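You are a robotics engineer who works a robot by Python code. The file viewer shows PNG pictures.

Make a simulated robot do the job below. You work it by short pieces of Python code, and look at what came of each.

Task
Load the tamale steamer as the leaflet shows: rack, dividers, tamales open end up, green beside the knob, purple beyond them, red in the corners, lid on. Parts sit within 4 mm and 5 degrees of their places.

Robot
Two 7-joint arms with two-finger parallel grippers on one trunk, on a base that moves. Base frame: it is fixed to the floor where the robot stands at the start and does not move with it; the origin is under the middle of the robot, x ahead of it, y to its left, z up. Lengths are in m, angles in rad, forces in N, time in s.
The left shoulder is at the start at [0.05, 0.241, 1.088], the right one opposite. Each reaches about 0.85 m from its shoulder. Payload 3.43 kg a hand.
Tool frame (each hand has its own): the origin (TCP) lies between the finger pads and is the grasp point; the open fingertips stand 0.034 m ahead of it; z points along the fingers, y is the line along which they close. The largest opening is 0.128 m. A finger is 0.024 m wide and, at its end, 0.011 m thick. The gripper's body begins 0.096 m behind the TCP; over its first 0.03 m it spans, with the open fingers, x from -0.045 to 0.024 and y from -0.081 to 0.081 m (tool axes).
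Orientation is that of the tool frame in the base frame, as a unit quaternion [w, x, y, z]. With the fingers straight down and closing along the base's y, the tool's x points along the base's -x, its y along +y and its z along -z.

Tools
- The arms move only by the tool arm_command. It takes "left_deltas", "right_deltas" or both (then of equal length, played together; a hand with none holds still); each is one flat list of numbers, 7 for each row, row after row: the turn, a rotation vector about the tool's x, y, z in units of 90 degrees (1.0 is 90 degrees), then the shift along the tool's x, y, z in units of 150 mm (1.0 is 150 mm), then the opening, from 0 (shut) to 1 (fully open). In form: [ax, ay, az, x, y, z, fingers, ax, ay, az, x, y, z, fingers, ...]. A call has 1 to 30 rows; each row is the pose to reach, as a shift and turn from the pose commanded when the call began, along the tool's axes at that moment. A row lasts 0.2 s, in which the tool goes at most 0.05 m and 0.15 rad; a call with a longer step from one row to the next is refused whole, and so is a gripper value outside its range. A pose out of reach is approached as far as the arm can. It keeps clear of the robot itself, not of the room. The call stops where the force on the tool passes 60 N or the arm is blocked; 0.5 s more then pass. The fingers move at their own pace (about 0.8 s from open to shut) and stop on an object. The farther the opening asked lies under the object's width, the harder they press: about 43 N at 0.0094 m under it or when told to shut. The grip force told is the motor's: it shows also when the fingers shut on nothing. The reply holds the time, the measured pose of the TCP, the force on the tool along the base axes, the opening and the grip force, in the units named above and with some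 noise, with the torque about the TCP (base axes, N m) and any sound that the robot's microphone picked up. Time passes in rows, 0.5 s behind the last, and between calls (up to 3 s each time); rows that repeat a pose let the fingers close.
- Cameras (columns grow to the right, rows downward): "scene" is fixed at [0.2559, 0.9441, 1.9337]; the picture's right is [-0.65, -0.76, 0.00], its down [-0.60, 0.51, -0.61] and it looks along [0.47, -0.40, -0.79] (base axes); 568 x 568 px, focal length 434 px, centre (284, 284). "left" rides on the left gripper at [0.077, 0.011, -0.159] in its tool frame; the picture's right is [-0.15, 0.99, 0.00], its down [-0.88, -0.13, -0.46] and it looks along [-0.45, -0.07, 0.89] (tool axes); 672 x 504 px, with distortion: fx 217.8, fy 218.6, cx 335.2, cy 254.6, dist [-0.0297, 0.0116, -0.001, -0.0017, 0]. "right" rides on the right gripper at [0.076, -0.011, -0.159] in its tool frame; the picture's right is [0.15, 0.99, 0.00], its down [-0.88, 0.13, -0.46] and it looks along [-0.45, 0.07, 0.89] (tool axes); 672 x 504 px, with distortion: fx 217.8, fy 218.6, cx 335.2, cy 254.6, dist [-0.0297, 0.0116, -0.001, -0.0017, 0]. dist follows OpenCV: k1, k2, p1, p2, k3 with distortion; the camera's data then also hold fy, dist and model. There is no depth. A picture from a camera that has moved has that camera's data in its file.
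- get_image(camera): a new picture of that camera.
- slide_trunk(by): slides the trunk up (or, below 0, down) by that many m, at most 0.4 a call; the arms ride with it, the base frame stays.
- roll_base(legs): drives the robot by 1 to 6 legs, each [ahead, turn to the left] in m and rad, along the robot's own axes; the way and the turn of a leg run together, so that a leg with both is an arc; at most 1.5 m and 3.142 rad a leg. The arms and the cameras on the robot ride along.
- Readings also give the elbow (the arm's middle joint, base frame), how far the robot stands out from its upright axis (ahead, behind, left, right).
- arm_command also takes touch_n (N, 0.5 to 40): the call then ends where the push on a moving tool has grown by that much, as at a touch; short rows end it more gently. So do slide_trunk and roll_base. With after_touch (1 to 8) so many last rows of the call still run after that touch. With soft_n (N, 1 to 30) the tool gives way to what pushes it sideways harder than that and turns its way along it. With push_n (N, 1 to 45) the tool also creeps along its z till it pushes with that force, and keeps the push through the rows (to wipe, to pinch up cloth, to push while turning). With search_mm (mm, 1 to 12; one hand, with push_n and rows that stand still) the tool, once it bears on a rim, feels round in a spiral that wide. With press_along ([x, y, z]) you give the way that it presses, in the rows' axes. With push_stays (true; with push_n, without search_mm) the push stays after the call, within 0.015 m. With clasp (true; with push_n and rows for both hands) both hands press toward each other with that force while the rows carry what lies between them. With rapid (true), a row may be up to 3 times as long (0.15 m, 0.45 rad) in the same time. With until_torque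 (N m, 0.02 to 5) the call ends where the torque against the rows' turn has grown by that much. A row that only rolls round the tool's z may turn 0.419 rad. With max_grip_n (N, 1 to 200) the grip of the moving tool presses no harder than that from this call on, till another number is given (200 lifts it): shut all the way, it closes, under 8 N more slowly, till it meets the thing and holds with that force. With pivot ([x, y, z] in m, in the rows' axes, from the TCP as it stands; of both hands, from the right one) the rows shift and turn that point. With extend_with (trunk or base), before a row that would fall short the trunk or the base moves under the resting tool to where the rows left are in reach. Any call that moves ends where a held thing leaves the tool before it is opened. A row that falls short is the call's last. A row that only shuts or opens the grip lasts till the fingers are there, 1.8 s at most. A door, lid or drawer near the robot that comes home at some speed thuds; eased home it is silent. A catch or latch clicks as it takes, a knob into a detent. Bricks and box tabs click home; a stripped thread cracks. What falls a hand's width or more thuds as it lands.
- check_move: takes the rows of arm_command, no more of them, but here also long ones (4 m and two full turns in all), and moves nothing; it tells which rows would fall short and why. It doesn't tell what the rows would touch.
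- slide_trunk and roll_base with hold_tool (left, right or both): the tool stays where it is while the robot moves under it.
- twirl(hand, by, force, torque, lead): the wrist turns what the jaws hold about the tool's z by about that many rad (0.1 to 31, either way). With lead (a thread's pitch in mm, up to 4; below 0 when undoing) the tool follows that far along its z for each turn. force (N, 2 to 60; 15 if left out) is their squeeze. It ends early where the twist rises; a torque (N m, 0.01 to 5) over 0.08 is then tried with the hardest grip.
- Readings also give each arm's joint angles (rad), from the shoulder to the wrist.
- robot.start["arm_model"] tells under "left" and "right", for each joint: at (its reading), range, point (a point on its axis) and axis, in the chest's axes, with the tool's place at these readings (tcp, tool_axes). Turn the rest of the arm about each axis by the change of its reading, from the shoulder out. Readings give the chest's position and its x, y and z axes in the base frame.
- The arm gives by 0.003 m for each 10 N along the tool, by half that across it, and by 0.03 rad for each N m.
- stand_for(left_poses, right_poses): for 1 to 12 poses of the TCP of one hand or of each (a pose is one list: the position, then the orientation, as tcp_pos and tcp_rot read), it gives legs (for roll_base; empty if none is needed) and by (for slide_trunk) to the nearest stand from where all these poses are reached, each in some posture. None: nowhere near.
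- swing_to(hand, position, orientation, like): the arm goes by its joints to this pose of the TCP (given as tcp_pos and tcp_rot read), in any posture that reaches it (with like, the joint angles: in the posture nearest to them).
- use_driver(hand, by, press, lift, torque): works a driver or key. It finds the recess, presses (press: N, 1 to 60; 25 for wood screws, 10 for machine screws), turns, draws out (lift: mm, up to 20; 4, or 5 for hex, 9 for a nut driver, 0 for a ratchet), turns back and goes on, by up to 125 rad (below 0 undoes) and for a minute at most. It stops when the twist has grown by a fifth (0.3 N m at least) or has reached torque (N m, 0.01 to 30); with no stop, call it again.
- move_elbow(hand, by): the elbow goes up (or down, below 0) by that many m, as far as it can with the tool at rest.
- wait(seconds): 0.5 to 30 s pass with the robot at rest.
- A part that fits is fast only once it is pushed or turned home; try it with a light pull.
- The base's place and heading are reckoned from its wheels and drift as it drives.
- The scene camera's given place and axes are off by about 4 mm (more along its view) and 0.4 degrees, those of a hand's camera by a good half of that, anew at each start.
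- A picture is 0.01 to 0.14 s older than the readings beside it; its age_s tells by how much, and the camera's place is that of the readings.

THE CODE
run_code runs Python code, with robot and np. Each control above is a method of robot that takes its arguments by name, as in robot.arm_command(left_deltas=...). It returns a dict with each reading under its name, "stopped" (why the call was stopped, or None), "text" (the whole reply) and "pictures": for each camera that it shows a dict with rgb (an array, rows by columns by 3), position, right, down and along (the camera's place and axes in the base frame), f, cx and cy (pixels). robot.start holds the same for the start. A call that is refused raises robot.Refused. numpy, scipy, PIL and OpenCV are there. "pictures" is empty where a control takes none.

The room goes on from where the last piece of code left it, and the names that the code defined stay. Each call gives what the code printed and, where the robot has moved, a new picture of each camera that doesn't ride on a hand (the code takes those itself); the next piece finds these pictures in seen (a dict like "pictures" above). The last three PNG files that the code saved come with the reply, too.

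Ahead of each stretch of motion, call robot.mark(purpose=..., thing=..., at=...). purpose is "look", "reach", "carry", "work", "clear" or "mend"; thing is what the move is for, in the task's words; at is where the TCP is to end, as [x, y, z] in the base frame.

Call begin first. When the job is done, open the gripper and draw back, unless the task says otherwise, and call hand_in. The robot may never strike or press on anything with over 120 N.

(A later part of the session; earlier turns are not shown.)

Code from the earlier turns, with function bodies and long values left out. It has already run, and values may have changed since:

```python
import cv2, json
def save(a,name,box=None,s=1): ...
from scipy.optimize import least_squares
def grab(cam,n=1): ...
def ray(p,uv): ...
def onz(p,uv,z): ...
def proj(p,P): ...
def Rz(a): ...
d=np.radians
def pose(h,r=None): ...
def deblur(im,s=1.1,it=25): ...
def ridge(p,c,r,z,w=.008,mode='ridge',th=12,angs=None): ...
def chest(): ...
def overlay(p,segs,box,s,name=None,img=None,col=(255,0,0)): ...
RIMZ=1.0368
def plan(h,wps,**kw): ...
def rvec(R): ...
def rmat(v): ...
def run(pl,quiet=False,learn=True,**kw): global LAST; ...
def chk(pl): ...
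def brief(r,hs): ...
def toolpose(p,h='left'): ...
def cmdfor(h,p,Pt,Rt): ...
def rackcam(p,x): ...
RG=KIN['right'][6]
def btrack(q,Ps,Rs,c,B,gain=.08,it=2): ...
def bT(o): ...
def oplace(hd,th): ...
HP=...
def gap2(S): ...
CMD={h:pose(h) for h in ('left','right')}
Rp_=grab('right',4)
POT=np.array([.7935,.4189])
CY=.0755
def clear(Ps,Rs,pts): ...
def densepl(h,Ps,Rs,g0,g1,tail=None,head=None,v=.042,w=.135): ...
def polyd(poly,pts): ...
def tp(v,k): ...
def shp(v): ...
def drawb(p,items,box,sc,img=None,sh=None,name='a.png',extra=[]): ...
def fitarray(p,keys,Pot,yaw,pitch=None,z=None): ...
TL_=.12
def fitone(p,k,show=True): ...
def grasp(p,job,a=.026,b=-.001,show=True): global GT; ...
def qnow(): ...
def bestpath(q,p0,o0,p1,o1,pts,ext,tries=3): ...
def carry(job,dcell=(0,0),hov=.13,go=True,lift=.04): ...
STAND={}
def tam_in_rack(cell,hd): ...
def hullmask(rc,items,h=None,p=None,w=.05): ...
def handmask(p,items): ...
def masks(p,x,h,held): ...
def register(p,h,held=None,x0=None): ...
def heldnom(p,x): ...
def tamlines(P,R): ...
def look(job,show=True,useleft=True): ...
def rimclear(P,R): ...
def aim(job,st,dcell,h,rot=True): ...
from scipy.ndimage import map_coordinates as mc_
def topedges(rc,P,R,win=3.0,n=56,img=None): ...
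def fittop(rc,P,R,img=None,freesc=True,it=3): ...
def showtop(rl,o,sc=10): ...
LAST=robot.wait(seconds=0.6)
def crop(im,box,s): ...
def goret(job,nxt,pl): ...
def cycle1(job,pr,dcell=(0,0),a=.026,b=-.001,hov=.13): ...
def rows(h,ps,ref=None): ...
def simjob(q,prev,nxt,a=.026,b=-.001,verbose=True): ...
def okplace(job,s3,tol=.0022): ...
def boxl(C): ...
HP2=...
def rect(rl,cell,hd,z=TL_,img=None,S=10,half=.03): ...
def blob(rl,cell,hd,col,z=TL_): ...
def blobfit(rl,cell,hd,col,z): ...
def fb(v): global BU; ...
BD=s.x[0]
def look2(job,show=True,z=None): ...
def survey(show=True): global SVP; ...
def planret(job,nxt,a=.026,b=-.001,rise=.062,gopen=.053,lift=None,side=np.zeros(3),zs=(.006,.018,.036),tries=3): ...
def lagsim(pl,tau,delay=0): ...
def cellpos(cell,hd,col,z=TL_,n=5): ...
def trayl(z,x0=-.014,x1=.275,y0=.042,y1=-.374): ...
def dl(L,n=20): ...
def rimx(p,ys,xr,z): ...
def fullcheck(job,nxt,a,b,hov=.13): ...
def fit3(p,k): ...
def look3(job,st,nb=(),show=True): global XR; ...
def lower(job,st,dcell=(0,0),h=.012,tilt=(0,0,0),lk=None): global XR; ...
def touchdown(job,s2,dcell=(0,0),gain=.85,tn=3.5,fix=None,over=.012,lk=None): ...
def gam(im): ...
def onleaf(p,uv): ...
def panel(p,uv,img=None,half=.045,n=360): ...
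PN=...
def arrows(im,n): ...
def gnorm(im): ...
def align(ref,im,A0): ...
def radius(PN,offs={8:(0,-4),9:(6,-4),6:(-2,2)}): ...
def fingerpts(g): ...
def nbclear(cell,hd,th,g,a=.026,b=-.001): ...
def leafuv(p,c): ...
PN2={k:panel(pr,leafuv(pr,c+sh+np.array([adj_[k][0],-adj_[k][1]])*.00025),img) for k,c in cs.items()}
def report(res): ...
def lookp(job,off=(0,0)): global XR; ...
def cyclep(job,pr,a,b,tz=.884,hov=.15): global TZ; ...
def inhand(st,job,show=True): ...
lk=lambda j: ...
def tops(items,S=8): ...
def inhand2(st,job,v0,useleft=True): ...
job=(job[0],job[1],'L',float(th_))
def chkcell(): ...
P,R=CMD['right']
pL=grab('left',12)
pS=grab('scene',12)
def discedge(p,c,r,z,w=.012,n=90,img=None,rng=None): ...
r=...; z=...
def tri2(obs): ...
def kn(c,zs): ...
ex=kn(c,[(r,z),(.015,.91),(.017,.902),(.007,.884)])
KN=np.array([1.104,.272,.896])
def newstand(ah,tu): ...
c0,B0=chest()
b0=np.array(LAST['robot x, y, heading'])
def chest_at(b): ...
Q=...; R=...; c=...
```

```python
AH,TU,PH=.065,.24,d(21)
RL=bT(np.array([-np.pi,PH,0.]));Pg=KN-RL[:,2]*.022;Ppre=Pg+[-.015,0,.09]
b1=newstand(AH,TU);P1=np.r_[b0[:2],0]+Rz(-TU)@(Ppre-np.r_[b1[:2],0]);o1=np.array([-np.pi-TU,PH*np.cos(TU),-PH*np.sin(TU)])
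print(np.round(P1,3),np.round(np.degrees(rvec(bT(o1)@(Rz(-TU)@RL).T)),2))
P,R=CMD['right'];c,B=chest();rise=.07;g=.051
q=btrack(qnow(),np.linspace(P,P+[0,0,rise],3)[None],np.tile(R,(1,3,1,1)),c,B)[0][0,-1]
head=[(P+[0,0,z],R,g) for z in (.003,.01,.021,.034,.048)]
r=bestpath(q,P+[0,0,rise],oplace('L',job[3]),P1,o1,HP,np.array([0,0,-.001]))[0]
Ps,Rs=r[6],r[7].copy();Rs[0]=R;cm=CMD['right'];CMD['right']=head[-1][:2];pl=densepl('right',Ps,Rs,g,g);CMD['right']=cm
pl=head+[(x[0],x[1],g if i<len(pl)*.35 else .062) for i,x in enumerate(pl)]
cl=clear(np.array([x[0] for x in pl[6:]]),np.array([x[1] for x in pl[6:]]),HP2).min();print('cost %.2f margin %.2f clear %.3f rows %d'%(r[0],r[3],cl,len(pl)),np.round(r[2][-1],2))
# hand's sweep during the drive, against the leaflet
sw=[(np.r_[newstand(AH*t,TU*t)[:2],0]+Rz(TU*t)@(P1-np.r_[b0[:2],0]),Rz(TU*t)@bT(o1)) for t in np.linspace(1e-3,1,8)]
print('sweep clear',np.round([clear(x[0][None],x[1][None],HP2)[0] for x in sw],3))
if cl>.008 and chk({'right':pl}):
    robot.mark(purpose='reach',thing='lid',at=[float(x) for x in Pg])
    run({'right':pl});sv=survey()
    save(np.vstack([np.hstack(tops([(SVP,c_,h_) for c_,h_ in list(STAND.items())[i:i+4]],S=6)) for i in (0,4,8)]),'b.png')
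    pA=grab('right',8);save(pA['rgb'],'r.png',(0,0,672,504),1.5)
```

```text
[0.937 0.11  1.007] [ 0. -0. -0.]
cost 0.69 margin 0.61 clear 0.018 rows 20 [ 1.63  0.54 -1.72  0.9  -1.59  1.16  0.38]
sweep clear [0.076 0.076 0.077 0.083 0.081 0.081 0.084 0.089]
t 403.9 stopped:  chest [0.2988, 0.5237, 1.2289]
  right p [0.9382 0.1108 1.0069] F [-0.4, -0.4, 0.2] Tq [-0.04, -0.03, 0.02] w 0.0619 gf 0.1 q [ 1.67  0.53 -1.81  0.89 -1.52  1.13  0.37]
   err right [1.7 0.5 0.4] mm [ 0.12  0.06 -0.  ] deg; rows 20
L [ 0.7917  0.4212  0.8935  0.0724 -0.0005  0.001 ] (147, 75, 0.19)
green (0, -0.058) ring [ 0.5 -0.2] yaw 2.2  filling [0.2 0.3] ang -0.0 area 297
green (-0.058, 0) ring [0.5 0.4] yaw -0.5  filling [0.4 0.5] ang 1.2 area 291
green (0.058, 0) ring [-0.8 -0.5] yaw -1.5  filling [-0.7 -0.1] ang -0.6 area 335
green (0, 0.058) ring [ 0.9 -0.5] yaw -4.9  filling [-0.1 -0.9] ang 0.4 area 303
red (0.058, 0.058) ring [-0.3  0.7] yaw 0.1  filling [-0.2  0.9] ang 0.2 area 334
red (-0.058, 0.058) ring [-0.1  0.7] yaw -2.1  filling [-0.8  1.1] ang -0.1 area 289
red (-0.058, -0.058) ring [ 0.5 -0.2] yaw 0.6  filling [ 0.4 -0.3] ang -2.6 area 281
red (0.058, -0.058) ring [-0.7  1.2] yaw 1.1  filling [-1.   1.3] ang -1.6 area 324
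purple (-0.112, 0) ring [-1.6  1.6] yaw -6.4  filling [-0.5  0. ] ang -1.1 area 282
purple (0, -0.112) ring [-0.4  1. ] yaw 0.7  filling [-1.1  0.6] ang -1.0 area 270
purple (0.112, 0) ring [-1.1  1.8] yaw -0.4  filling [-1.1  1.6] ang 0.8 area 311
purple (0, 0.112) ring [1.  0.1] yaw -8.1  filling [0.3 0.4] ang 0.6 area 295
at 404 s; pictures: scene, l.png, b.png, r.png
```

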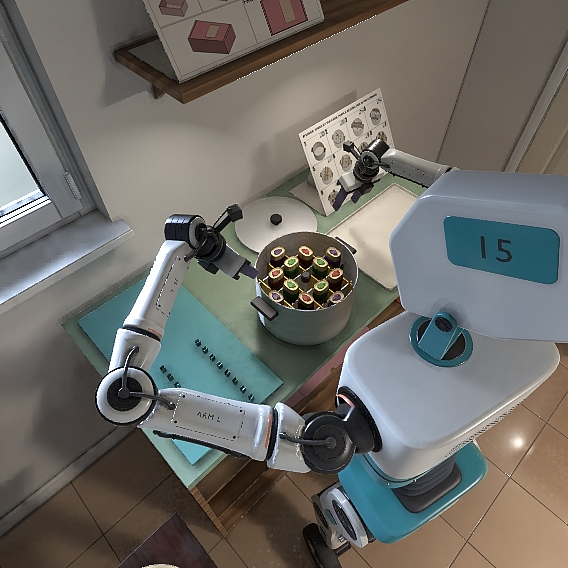

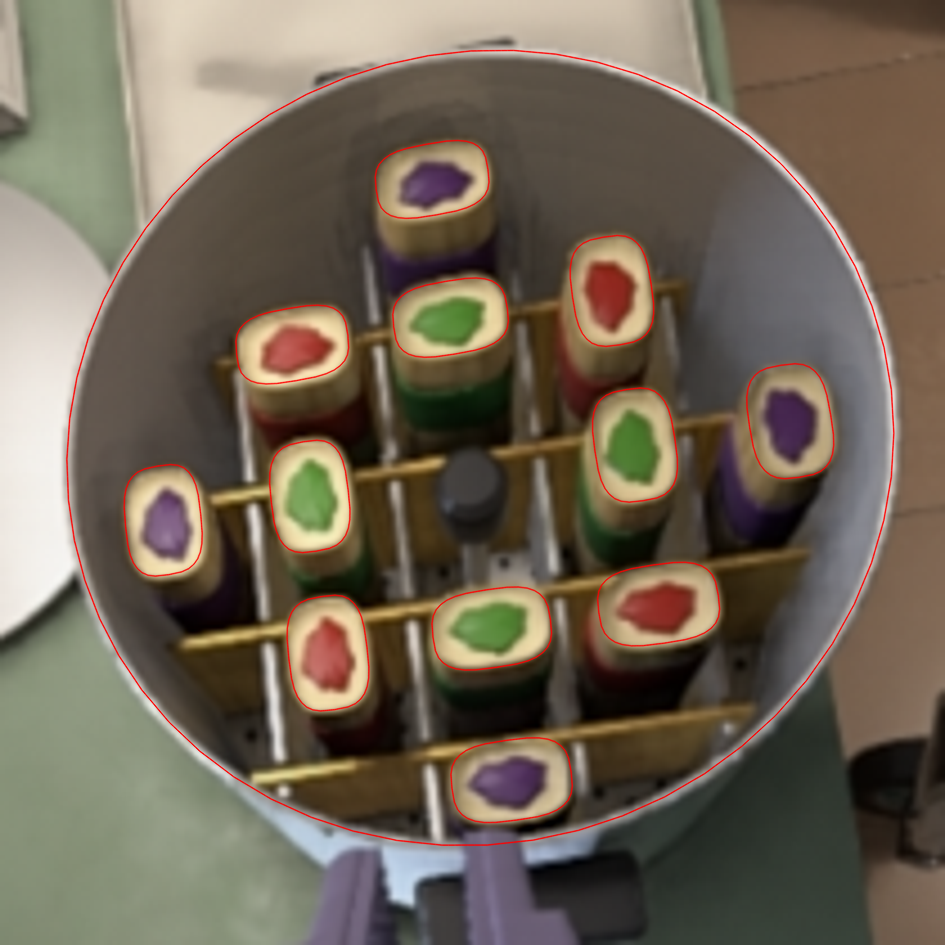

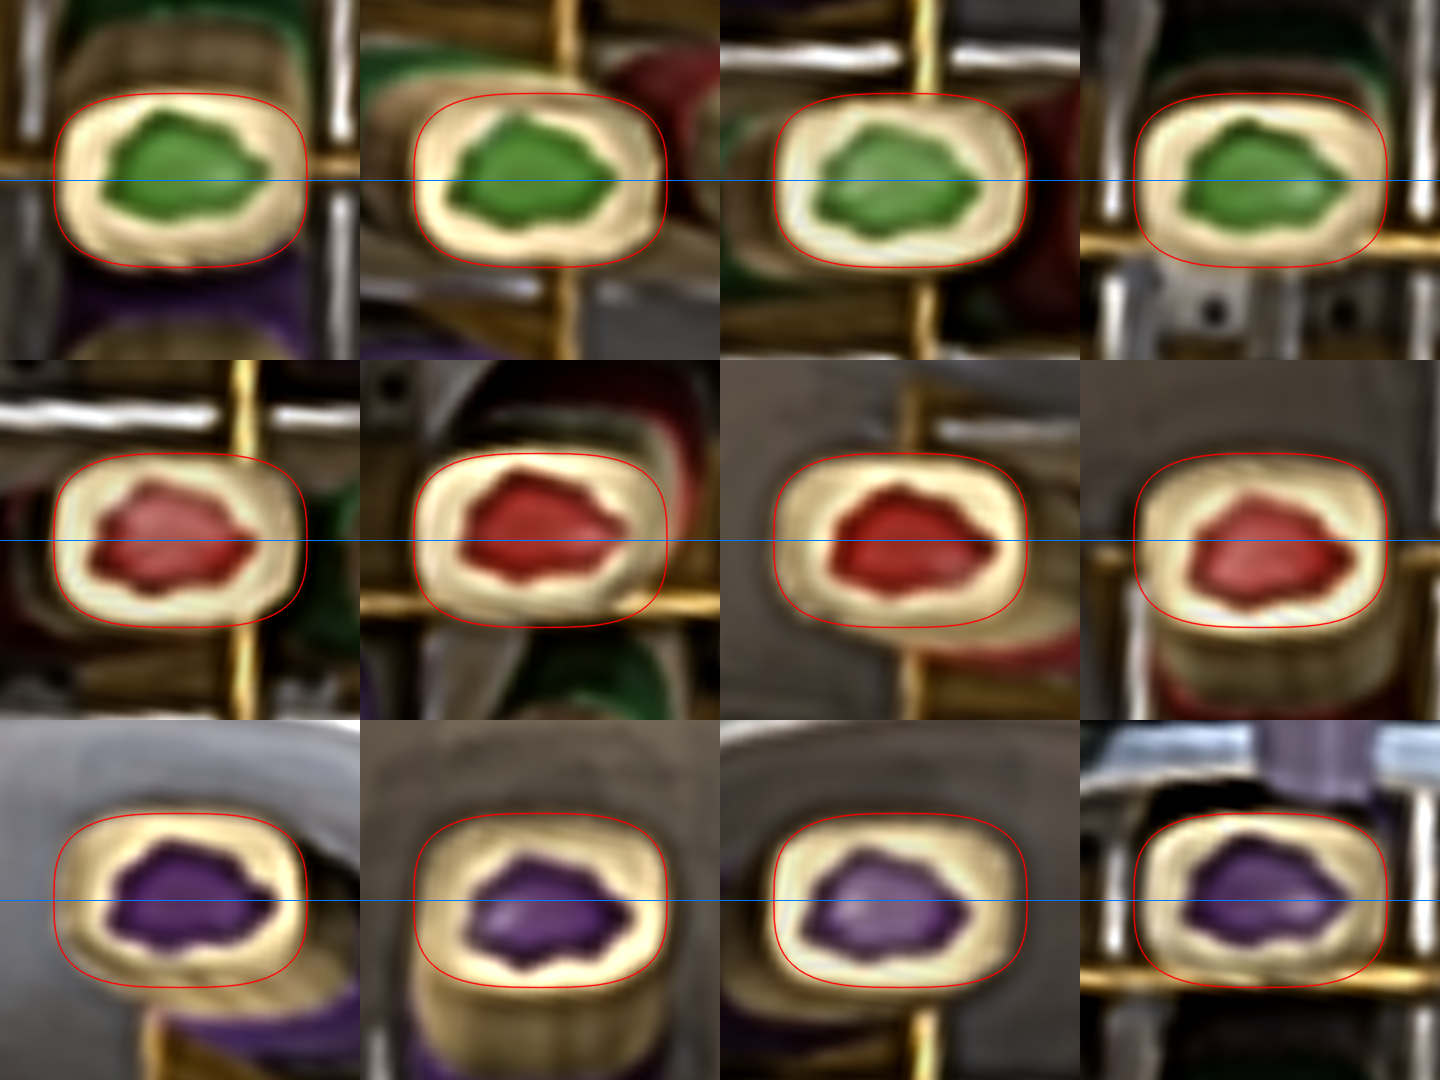

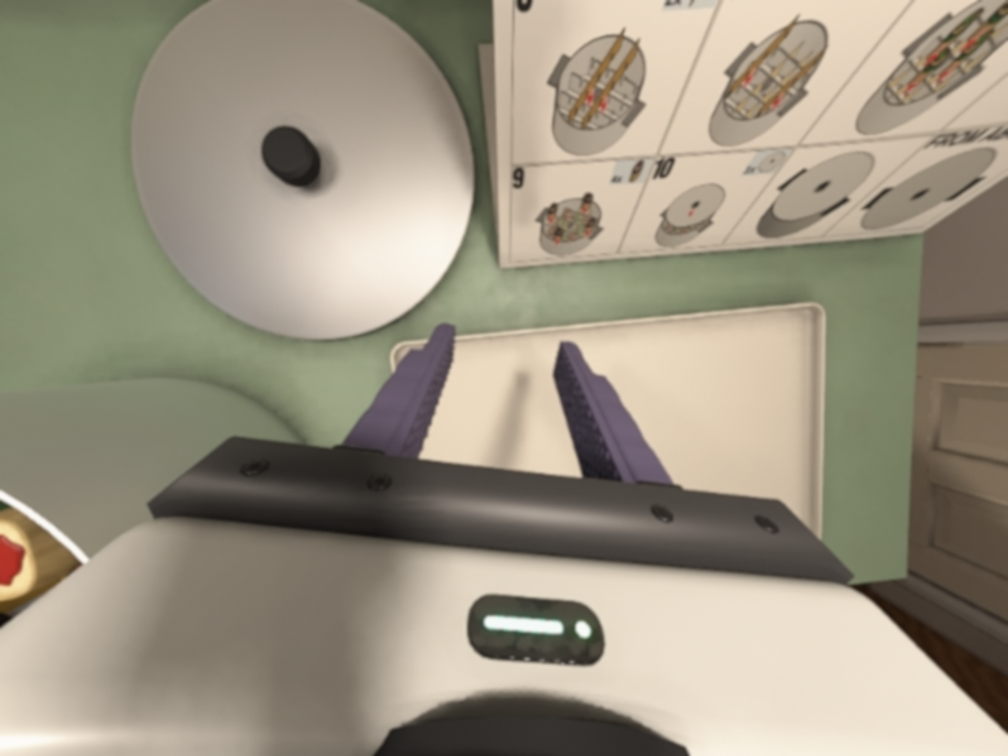

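```python
pA=grab('right',16);img=deblur(pA['rgb'],it=10)
def panel2(p,uv,img,n=360,half=.045): return panel(p,uv,img,half,n)
p9=panel(pA,(380,150),img);p5=panel(pA,(398,62),img)
for ref,nm in ((PN,'Rn'),(PN2,'pr')):
    rs=radius({7:ref[7],8:ref[8],9:p9},offs={8:(0,-3),9:(0,0)});report(rs)
save(cv2.resize(np.hstack([gam(p9),gam(PN[8]),gam(PN2[8])]),None,fx=1.6,fy=1.6,interpolation=cv2.INTER_CUBIC),'a.png')
def discedge2(p,c,r,z,w=.008,n=120):
    im=p['rgb'].astype(float);s_=np.log(im[...,1].clip(3))-.5*np.log(im[...,0].clip(3))-.5*np.log(im[...,2].clip(3));L_=im.mean(2);o=[]
    for a in np.linspace(0,2*np.pi,n,endpoint=False):
        rs=np.arange(r-w,r+w,.0003);uv=proj(p,np.c_[c[0]+rs*np.cos(a),c[1]+rs*np.sin(a),np.full(len(rs),z)])
        if not np.isfinite(uv).all() or uv.min()<2 or uv[:,0].max()>im.shape[1]-3 or uv[:,1].max()>im.shape[0]-3: continue
        v=mc_(s_,[uv[:,1],uv[:,0]],order=1);l=mc_(L_,[uv[:,1],uv[:,0]],order=1)
        if v[-5:].mean()-v[:5].mean()<.07 or abs(v[:5].mean())>.06: continue
        gr=l[:-6]-l[6:];i=gr.argmax()
        if gr[i]>6 and 0<i<len(gr)-1: o.append(uv[i+3])
    return np.array(o)
c,r,z=np.array([1.104,.272]),.141,.873
for w in (.012,.007):
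    EL_=[(p,discedge2(p,c,r,z,w)) for p in (pA,Rp_)]
    s=least_squares(lambda v:np.concatenate([np.linalg.norm(onz(p,e,v[2]).reshape(-1,3)[:,:2]-v[:2],axis=1)-v[3] for p,e in EL_])/.001,[*c,z,r],loss='soft_l1',x_scale=1e-3);c,z,r=s.x[:2],s.x[2],s.x[3]
    print(np.round(s.x,4),[len(e) for p,e in EL_],np.median(abs(s.fun)))
ex=kn(c,[(r,z),(.015,z+.034),(.017,z+.03),(.017,z+.016),(.008,z)])
save(np.hstack([overlay(pA,ex,(160,70,240,140),10,img=img),overlay(Rp_,ex,(115,150,195,220),10,img=deblur(Rp_['rgb'],it=10))]),'b.png')
```

```text
8 [ 0.993 -0.025 -0.001  0.983] [-4.7 -5.7] 0.018 [[158.8, 118.9], [244.1, 159.8], [196.0, 232.8], [109.5, 191.7]]
9 [ 0.885  0.008 -0.005  0.848] [-0.2  5.8] 0.056 [[95.9, 135.8], [224.9, 104.1], [259.3, 214.2], [131.7, 243.8]]
7 [[135.4, 156.6], [202.5, 140.9], [220.2, 196.9], [154.0, 213.5]]
r from 7 [112.  111.6]
r from 8 [110.4 111.1]
8 [ 0.987 -0.022  0.     0.981] [ 0.1 -1.5] 0.011 [[161.7, 120.7], [242.3, 160.8], [197.5, 232.3], [115.1, 194.0]]
9 [0.938 0.003 0.002 0.866] [-1.9  4.8] 0.03 [[102.3, 138.6], [223.8, 106.4], [256.7, 213.8], [136.6, 244.0]]
7 [[139.9, 157.9], [203.9, 142.4], [219.7, 195.5], [156.4, 211.3]]
r from 7 [112.9 112.9]
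r from 8 [110.2 110.4]
[1.1096 0.2694 0.8729 0.1445] [101, 53] 0.42247863347272263
[1.1097 0.2695 0.8727 0.1445] [99, 52] 0.41138263955914356
at 404 s; pictures: a.png, b.png
```

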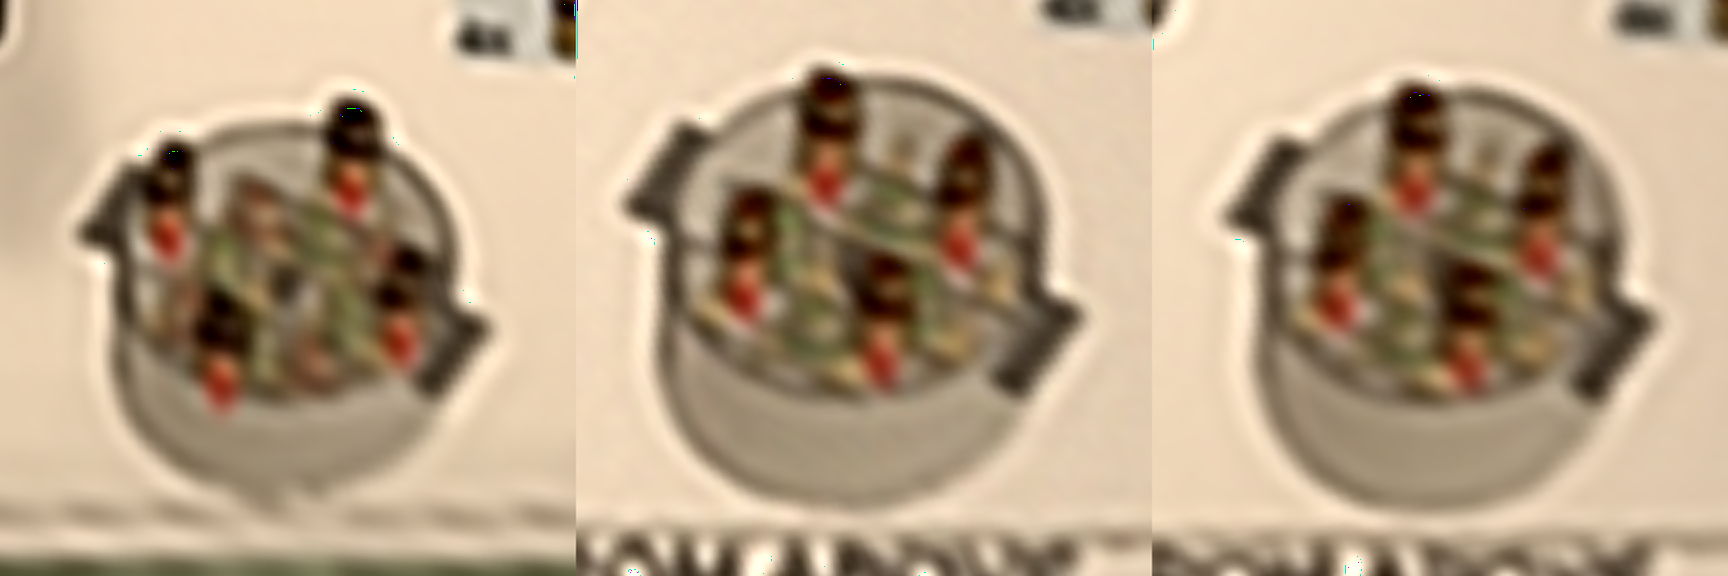

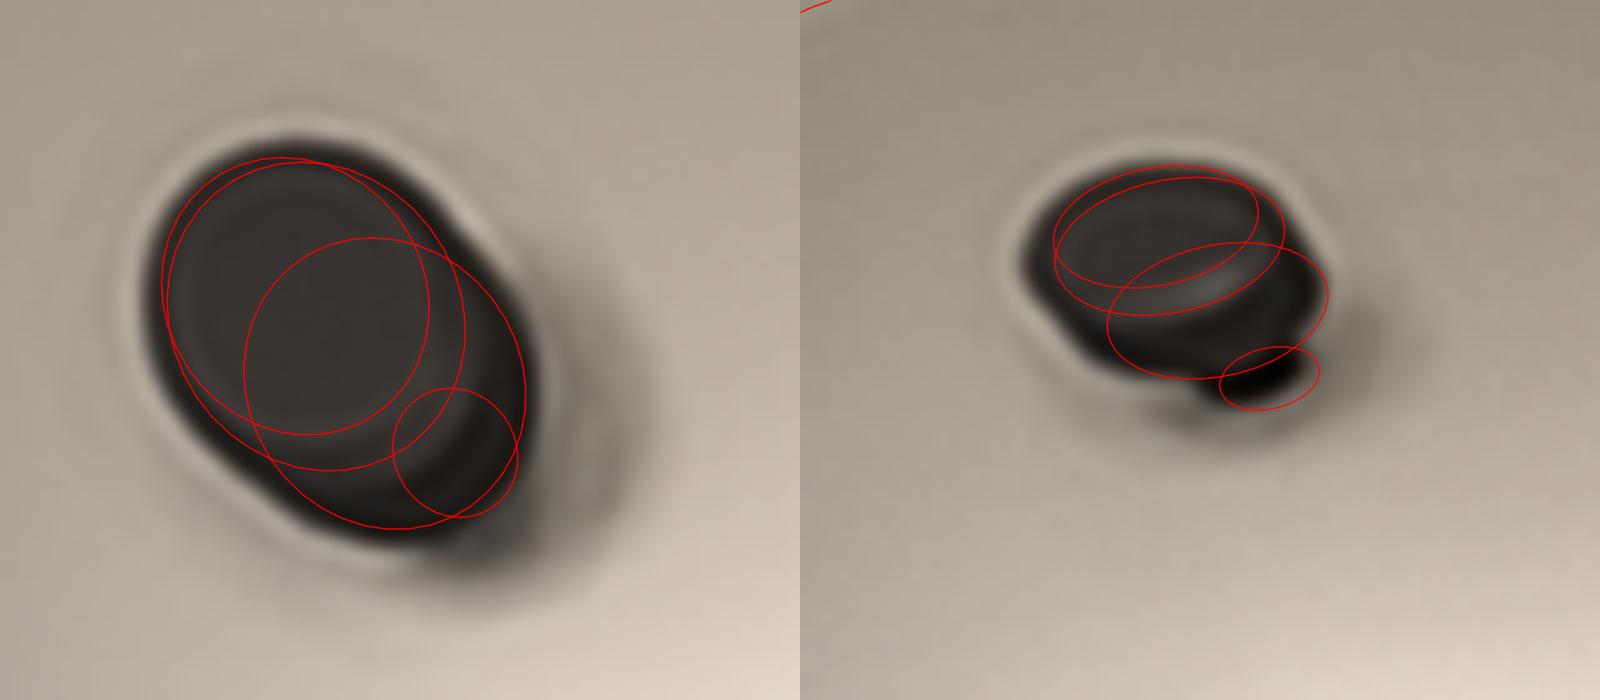

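```python
LIDC,LIDZ,LIDR=c.copy(),z,r
robot.mark(purpose='reach',thing='lid',at=[1.103,.27,.915])
LAST=robot.roll_base(legs=[[AH,TU]]);brief(LAST,['left','right']);print(LAST['robot x, y, heading'])
CMD={h:pose(h) for h in ('left','right')}
pB=grab('right',10);pL=grab('left',6)
ex=kn(LIDC,[(LIDR,LIDZ),(.0165,LIDZ+.034),(.0185,LIDZ+.03),(.0185,LIDZ+.016)])
save(overlay(pB,ex,(130,0,540,330),2.6,img=deblur(pB['rgb'],it=8)),'r.png');save(overlay(pL,ex+[np.c_[POT[0]+.1377*np.cos(np.linspace(0,6.3,60)),POT[1]+.1377*np.sin(np.linspace(0,6.3,60)),np.full(60,RIMZ)]],(100,0,560,330),2.4),'l.png')
```

```text
t 407.7 stopped: stopped in leg 1: the robot was blocked (the scanner: something stands in the base's way); chest [0.3379, 0.5186, 1.2285]
  left p [0.8264 0.6706 1.1709] F [-0.2, -0.1, -0.5] Tq [0.03, 0.0, -0.01] w 0.0163 gf 0.1 q [ 1.96  0.93 -1.62  1.71 -1.04  1.32 -0.52]
  right p [1.0305 0.2044 1.0076] F [0.1, 0.0, 0.2] Tq [-0.01, -0.01, 0.02] w 0.0619 gf 0.0 q [ 1.67  0.53 -1.81  0.89 -1.52  1.13  0.37]
  >> stops so far: 1
  >> stopped in leg 1: the robot was blocked (the scanner: something stands in the base's way); the commanded pose is now the measured one
[0.3378, 0.5184, -0.023]
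at 408 s; pictures: scene, r.png, l.png
```

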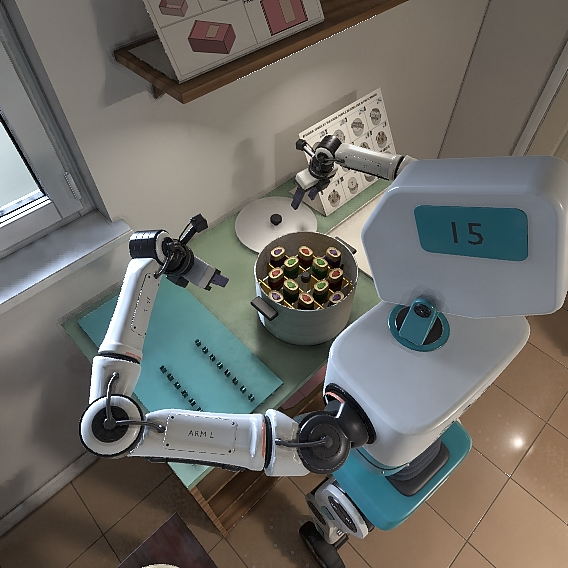

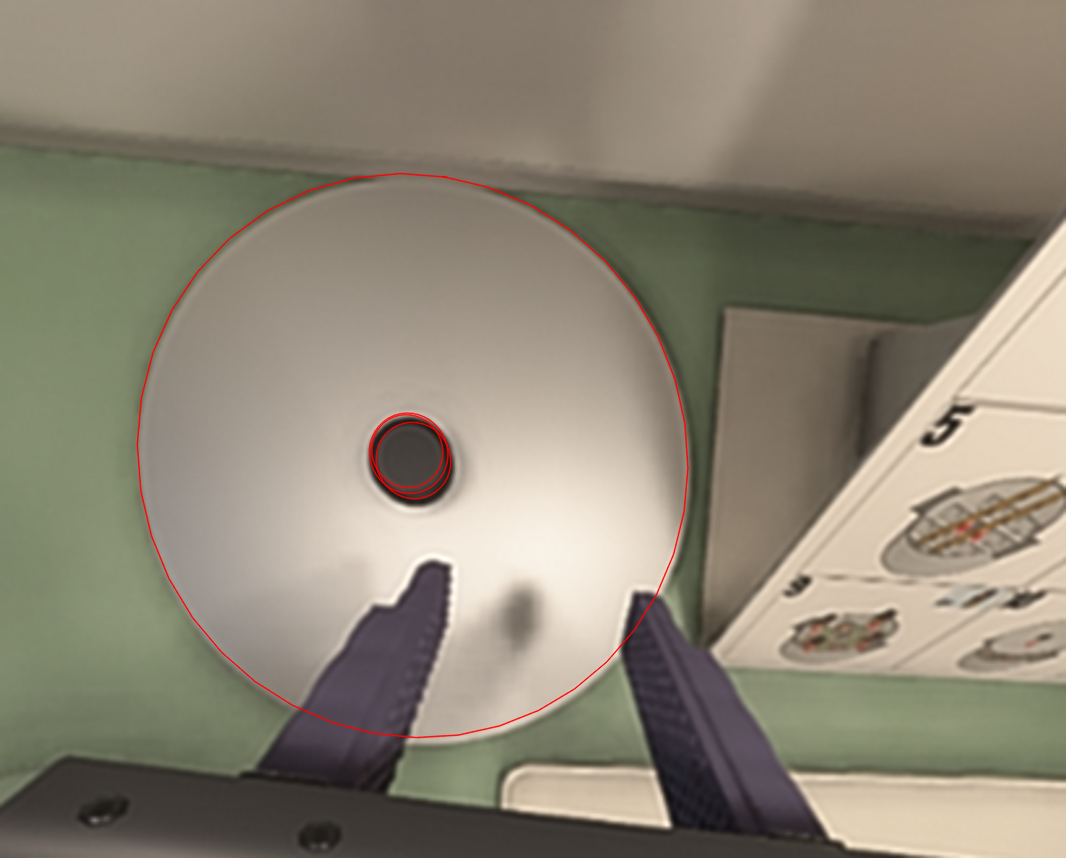

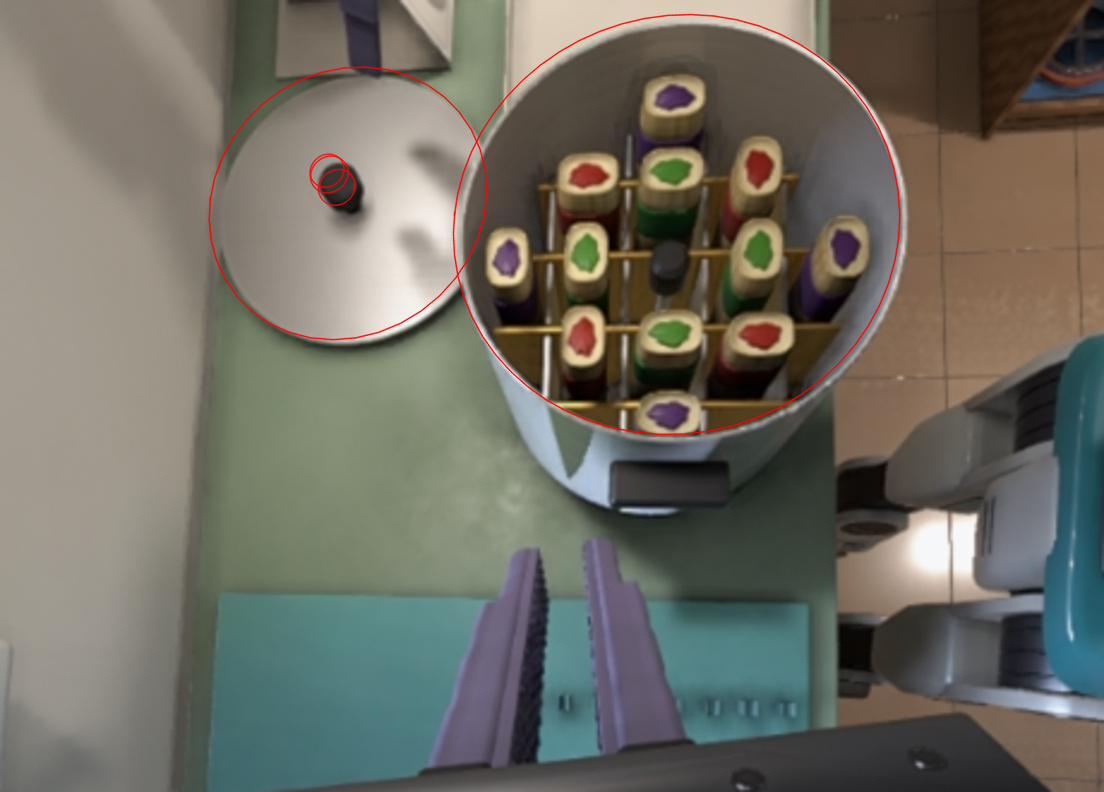

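```python
def knobfit(p,c,z0):
    im=p['rgb'].mean(2);u=np.ravel(proj(p,np.array([[c[0],c[1],z0+.025]])));x0,y0=int(u[0])-35,int(u[1])-35
    sub=cv2.resize(np.float32(im[y0:y0+70,x0:x0+70]),None,fx=4,fy=4,interpolation=cv2.INTER_CUBIC);th_=.5*(np.percentile(sub,5)+np.median(sub))
    nl,lab=cv2.connectedComponents(np.uint8(sub<th_));ct=max(cv2.findContours(np.uint8(lab==lab[140,140]),cv2.RETR_EXTERNAL,cv2.CHAIN_APPROX_NONE)[0],key=len)[::4,0];ct=(ct+.5)/4-.5+[x0,y0]
    def hull(v):
        Q=np.concatenate(kn(v[:2],[(v[2]-.003,z0+.034),(v[2],z0+.031),(v[2],z0+.017)]));uv=proj(p,Q).astype(np.float32);return cv2.convexHull(uv)[:,0].astype(float)
    f=lambda v:polyd(hull(v),ct);jac=lambda v:np.array([(f(v+e)-f(v-e))/4e-4 for e in np.eye(3)*2e-4]).T
    s=least_squares(f,[*c,.0185],jac=jac,loss='soft_l1',f_scale=.3,x_scale=1e-3);return s.x,float(np.median(abs(s.fun)))
c=LIDC.copy();e=discedge2(pB,c,LIDR,LIDZ,.008)
s=least_squares(lambda v:(np.linalg.norm(onz(pB,e,v[2]).reshape(-1,3)[:,:2]-v[:2],axis=1)-LIDR)/.001,[*c,LIDZ],loss='soft_l1',x_scale=1e-3);print('disc',np.round(s.x,4),len(e),np.median(abs(s.fun)))
LIDC2,LIDZ2=s.x[:2],s.x[2];print('knob',knobfit(pB,LIDC2,LIDZ2),knobfit(pA,LIDC,LIDZ))
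c,B=chest();KN=np.r_[LIDC2,LIDZ2+.024];P,R=CMD['right']
for ph in (28,31,34,37):
  for dyaw in (0,.35):
    R1=bT(np.array([-np.pi-.08,d(ph),-.08*d(ph)]));R2=Rz(dyaw)@R1;Pg=KN-R1[:,2]*.022;Pt=np.r_[POT,1.066]-R2[:,2]*.022
    Ps=np.concatenate([np.linspace(P,Pg+[0,0,.05],6),np.linspace(Pg+[0,0,.05],Pg,4),np.linspace(Pg,Pg+[-.02,0,.2],6),np.linspace(Pg+[-.02,0,.2],Pt+[0,0,.03],10),Pt[None]])
    Rs=np.array([rmat(rvec(R1@R.T)*t)@R for t in np.linspace(0,1,6)]+[R1]*10+[Rz(dyaw*t)@R1 for t in np.linspace(0,1,10)]+[R2])
    Q,E,EL=btrack(qnow(),Ps[None],Rs[None],c,B,it=4);m=np.minimum(Q-RG[:,0],RG[:,1]-Q)[0]
    r=robot.check_move(right_deltas=rows('right',[(a,b,.062) for a,b in zip(Ps,Rs)],CMD['right']))
    print(ph,dyaw,'err %.3f q4 at pick %.2f margin at pot %.2f'%(E.max(),Q[0,9,3],m[-1].min()),np.round(Q[0,-1],2),r['text'][:150])
```

```text
disc [1.1066 0.2675 0.8737] 90 0.17025590996574969
knob (array([1.10646, 0.26777, 0.01948]), 0.130489919108719) (array([1.10851, 0.2686 , 0.01971]), 0.19397219206884236)
28 0 err 0.000 q4 at pick 0.16 margin at pot 0.38 [ 1.93  0.56 -1.71  2.14 -1.78  1.44  1.58] every row is in reach
28 0.35 err 0.000 q4 at pick 0.16 margin at pot 0.34 [ 1.88  0.71 -1.67  2.17 -1.76  1.3   1.14] every row is in reach
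31 0 err 0.000 q4 at pick 0.50 margin at pot 0.33 [ 1.93  0.56 -1.72  2.18 -1.84  1.45  1.63] every row is in reach
31 0.35 err 0.000 q4 at pick 0.50 margin at pot 0.29 [ 1.87  0.73 -1.67  2.22 -1.83  1.29  1.19] every row is in reach
34 0 err 0.000 q4 at pick 0.65 margin at pot 0.29 [ 1.91  0.57 -1.72  2.22 -1.92  1.47  1.67] every row is in reach
34 0.35 err 0.000 q4 at pick 0.65 margin at pot 0.25 [ 1.85  0.75 -1.68  2.27 -1.91  1.28  1.23] every row is in reach
37 0 err 0.000 q4 at pick 0.75 margin at pot 0.25 [ 1.9   0.56 -1.72  2.26 -1.99  1.49  1.72] every row is in reach
37 0.35 err 0.000 q4 at pick 0.75 margin at pot 0.20 [ 1.84  0.77 -1.68  2.31 -1.99  1.27  1.27] every row is in reach
at 408 s; pictures: scene
```

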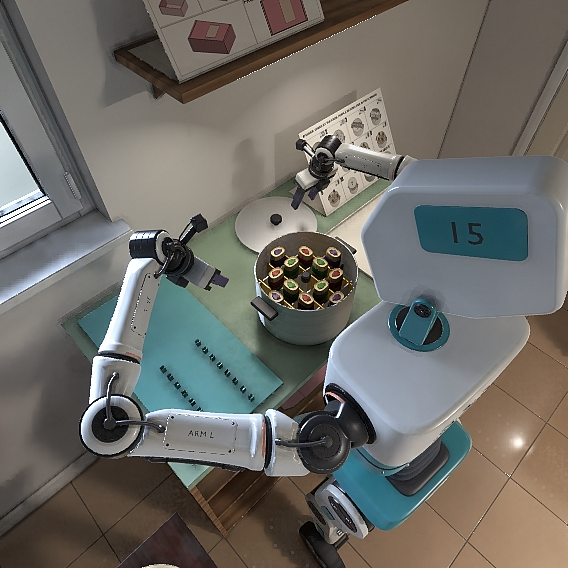

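```python
PH=d(32);RL=Rz(-.08)@bT(np.array([-np.pi,PH,0.]));Pg=KN-RL[:,2]*.022
Pc,Rc=cmdfor('right',pB,Pg+[0,0,.04],RL)
pl=plan('right',[(Pc+[-.012,-.008,.025],Rc,.062,.02),(Pc,Rc,.062)],v=.035)
print(len(pl),clear(np.array([x[0] for x in pl]),np.array([x[1] for x in pl]),HP2).min())
if chk({'right':pl}):
    run({'right':pl},learn=False);pC=grab('right',10)
    def discfit(p,c,z):
        for w in (.01,.005):
            e=discedge2(p,c,LIDR,z,w);s=least_squares(lambda v:(np.linalg.norm(onz(p,e,v[2]).reshape(-1,3)[:,:2]-v[:2],axis=1)-LIDR)/.001,[*c,z],loss='soft_l1',x_scale=1e-3);c,z=s.x[:2],s.x[2]
        print('disc',np.round(s.x,4),len(e),round(float(np.median(abs(s.fun))),2));return c,z
    LIDC3,LIDZ3=discfit(pC,LIDC2,LIDZ2);kf=knobfit(pC,LIDC3,LIDZ3);print(kf)
    # both pictures of this stand together give radius and height
    EL_=[(p,discedge2(p,LIDC3,LIDR,LIDZ3,.006)) for p in (pB,pC)]
    s=least_squares(lambda v:np.concatenate([np.linalg.norm(onz(p,e,v[2]).reshape(-1,3)[:,:2]-v[:2],axis=1)-v[3] for p,e in EL_])/.001,[*LIDC3,LIDZ3,LIDR],loss='soft_l1',x_scale=1e-3);print('two views',np.round(s.x,4))
    save(overlay(pC,kn(LIDC3,[(LIDR,LIDZ3),(.0165,LIDZ3+.034),(.019,LIDZ3+.031),(.019,LIDZ3+.017)]),(150,20,520,360),2.8,img=deblur(pC['rgb'],it=8)),'r.png')
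```

```text
5 0.06199778160063706
t 409.1 stopped:  chest [0.3379, 0.5186, 1.2285]
  right p [1.0941 0.2679 0.9529] F [0.8, 0.0, -0.6] Tq [-0.04, -0.01, 0.0] w 0.0619 gf 0.0 q [ 1.52  0.31 -1.81  0.66 -1.62  0.86  0.42]
  >> stops so far: 1
   err right [ 0.7 -0.2 -1.6] mm [-0.07  0.19  0.15] deg; rows 5
disc [1.1047 0.2668 0.8764] 64 0.11
(array([1.09787, 0.27283, 0.02513]), 2.9069812048725465)
two views [1.1053 0.2667 0.8797 0.1419]
at 409 s; pictures: scene, r.png
```

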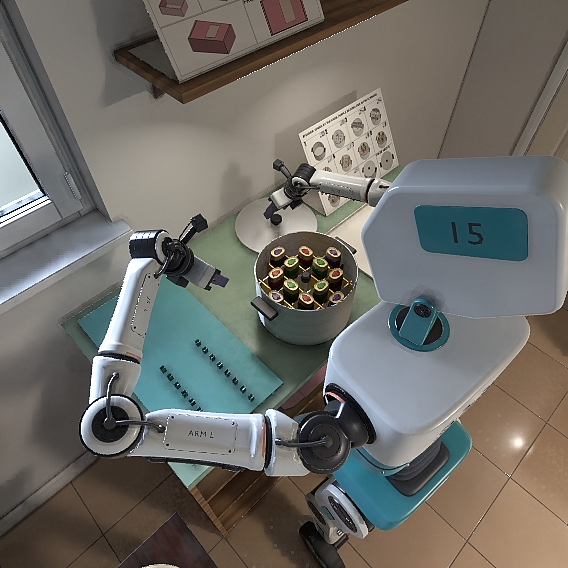

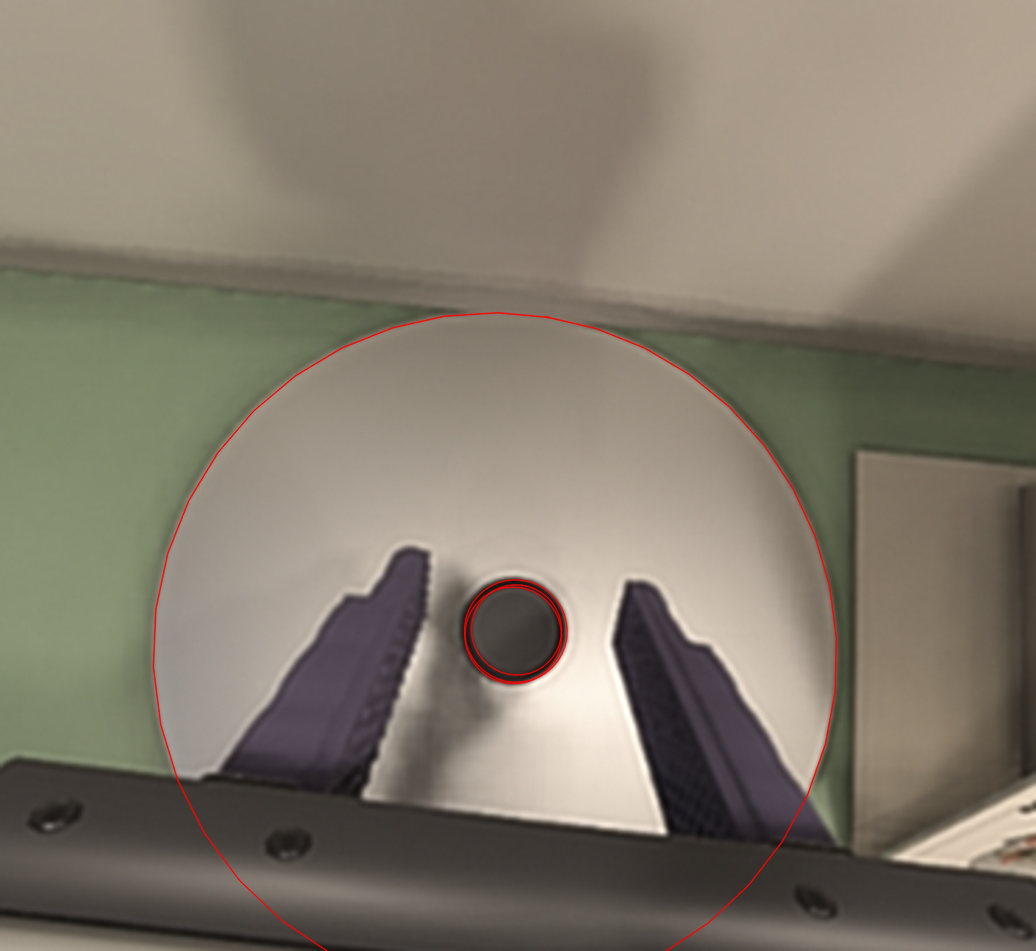

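```python
KN=np.r_[LIDC3,.9005];Pg=KN-RL[:,2]*.022;Pc,Rc=cmdfor('right',pC,Pg,RL)
pl=plan('right',[(Pc+[0,0,.025],Rc,.062,.006),(Pc,Rc,.062)],v=.014)+[(Pc,Rc,0.)]
if chk({'right':pl}):
    run({'right':pl},learn=False,max_grip_n=40);pD=grab('right',10)
    LIDC4,LIDZ4=discfit(pD,LIDC3,LIDZ3)
    EL_=[(p,discedge2(p,LIDC3,LIDR,LIDZ3,.007)) for p in (pB,pC,pD)]
    s=least_squares(lambda v:np.concatenate([np.linalg.norm(onz(p,e,v[2]).reshape(-1,3)[:,:2]-v[:2],axis=1)-v[3] for p,e in EL_])/.001,[*LIDC3,LIDZ3,LIDR],loss='soft_l1',x_scale=1e-3);print('three views',np.round(s.x,4),np.median(abs(s.fun)))
    save(overlay(pD,kn(LIDC4,[(LIDR,LIDZ4),(.0165,LIDZ4+.034),(.019,LIDZ4+.031),(.019,LIDZ4+.017)]),(150,20,520,360),2.8,img=deblur(pD['rgb'],it=8)),'r.png')
    save(deblur(grab('left',6)['rgb'],it=5),'l.png',(185,0,305,150),6)
```

```text
t 411.4 stopped:  chest [0.3379, 0.5186, 1.2285]
  right p [1.0922 0.2681 0.9167] F [0.1, 0.1, 0.6] Tq [0.01, -0.01, 0.03] w 0.0389 gf 42.5 q [ 1.45  0.28 -1.81  0.61 -1.63  0.79  0.41]
  >> stops so far: 1
   err right [-0.1 -0.1  0.6] mm [ 0.21 -0.01 -0.04] deg; rows 6
disc [1.1038 0.2664 0.8742] 68 0.16
three views [1.1054 0.2669 0.877  0.1431] 0.6092001477366327
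at 411 s; pictures: scene, r.png, l.png
```

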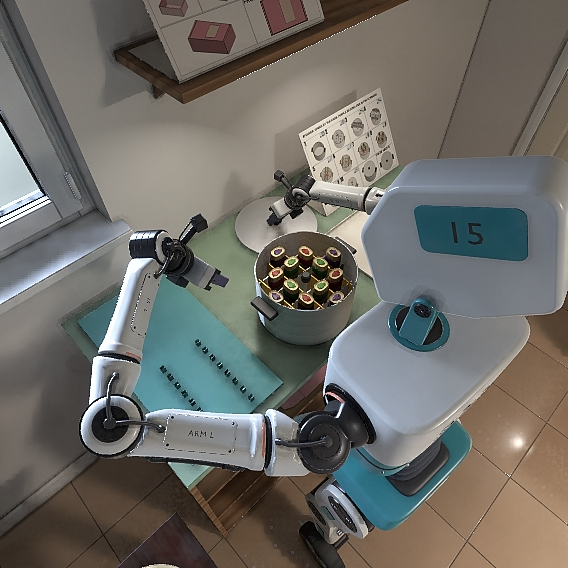

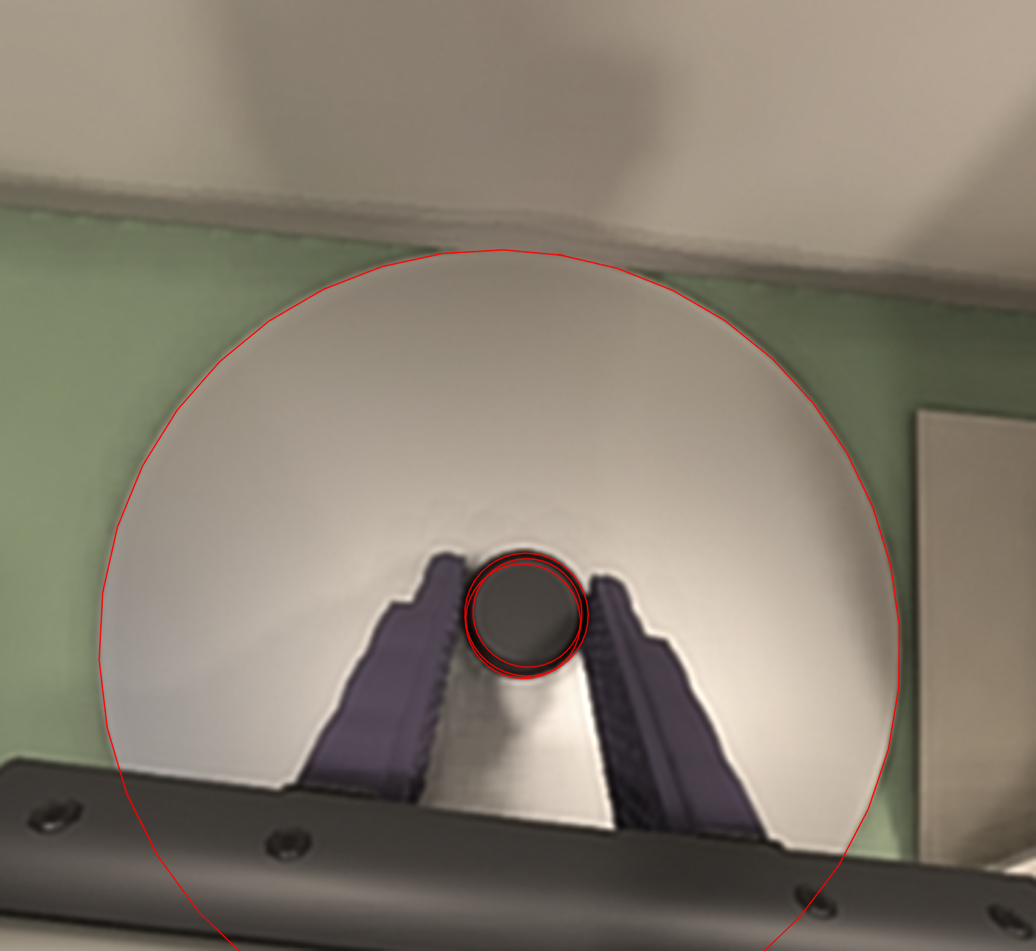

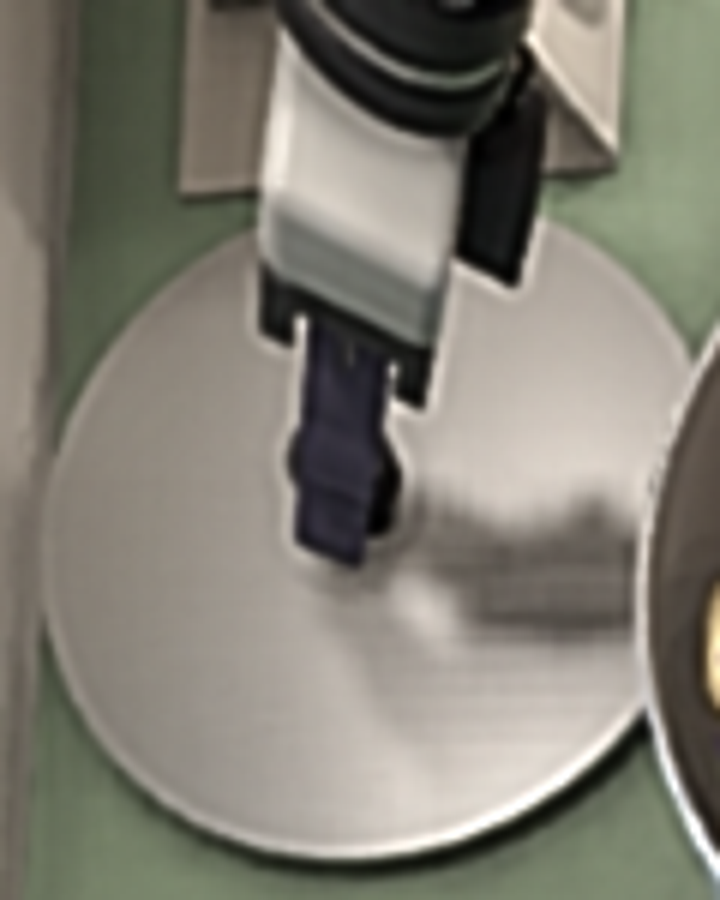

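```python
Pt_,Rt_=toolpose(pD,'right');LIDR=.1431;LIDC4,LIDZ4=discfit(pD,LIDC4,.877)
LG=(Rt_.T@(np.r_[LIDC4,LIDZ4]-Pt_),Rt_.T@np.array([0,0,1.]));print('lid centre in tool',np.round(LG[0],4),np.round(LG[1],3))
pL=grab('left',10);pS=grab('scene',12)
def rimfit(p,c,z,free_z=False,ws=(.012,.006,.004),th=15):
    for w in ws:
        e=np.array(ridge(p,c,.1377,z,w=w,th=th)).reshape(-1,2)
        s=least_squares(lambda v:np.r_[(np.linalg.norm(onz(p,e,v[2]).reshape(-1,3)[:,:2]-v[:2],axis=1)-.1377)/.001,(v[2]-z)/(.01 if free_z else 1e-5)],[*c,z],loss='soft_l1',x_scale=1e-3);c=s.x[:2];zz=s.x[2]
        if free_z: z=zz
    print('rim',np.round(s.x,4),len(e),round(float(np.median(abs(s.fun))),2));return s.x,e
RIML,eL=rimfit(pL,POT+np.array([-.004,.004]),RIMZ,True);RIMS,eS=rimfit(pS,np.array(POT),RIMZ,True,ws=(.02,.01,.006))
POT0,CY0=np.array(POT),CY;POT=RIML[:2].copy();xl,il=register(pL,'left',None);print(np.round(xl,4),il)
rl=rackcam(pL,xl)
for c_,h_ in STAND.items():
    col='purple' if max(map(abs,c_))>.1 else 'red' if min(map(abs,c_))>.01 else 'green';b_=blobfit(rl,c_,h_,col,TL_-BD);print(col,c_,np.round(b_[0]*1000,1),np.round(b_[1:],1))
def cir(c,r,z): a=np.linspace(0,2*np.pi,90);return np.c_[c[0]+r*np.cos(a),c[1]+r*np.sin(a),np.full(90,z)]
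save(np.hstack([overlay(pL,[cir(RIML,.1377,RIML[2])],(270,0,500,225),4),overlay(pS,[cir(RIMS,.1377,RIMS[2])],(235,210,375,360),6)]),'a.png')
```

```text
disc [1.1035 0.2664 0.8764] 68 0.13
lid centre in tool [-0.0125  0.0005  0.0402] [ 0.533 -0.005 -0.846]
rim [0.7895 0.4211 1.035 ] 81 0.24
rim [0.788  0.4121 1.0424] 100 0.65
[ 0.7892  0.4205  0.8934  0.0709  0.0145 -0.0009  0.0013] (128, 78, 0.22)
green (0, -0.058) [0.1 0.4] [  0.5 289.9]
green (-0.058, 0) [0.4 0.8] [  0.8 289.7]
green (0.058, 0) [-0.7 -0. ] [  0.2 325.1]
green (0, 0.058) [-0.1 -0.9] [  0.2 299.2]
red (0.058, 0.058) [0.  0.9] [ -0.3 322.2]
red (-0.058, 0.058) [-0.7  1.3] [  0.4 287.3]
red (-0.058, -0.058) [0.3 0.3] [ -1.6 282.7]
red (0.058, -0.058) [-1.2  1.5] [  0.8 281.9]
purple (-0.112, 0) [-0.7  0.3] [ -0.5 276. ]
purple (0, -0.112) [-1.1  1. ] [ -1.1 267.5]
purple (0.112, 0) [-1.1  1.7] [  1.4 311.9]
purple (0, 0.112) [0.5 0.5] [  0.2 289.3]
at 411 s; pictures: a.png
```

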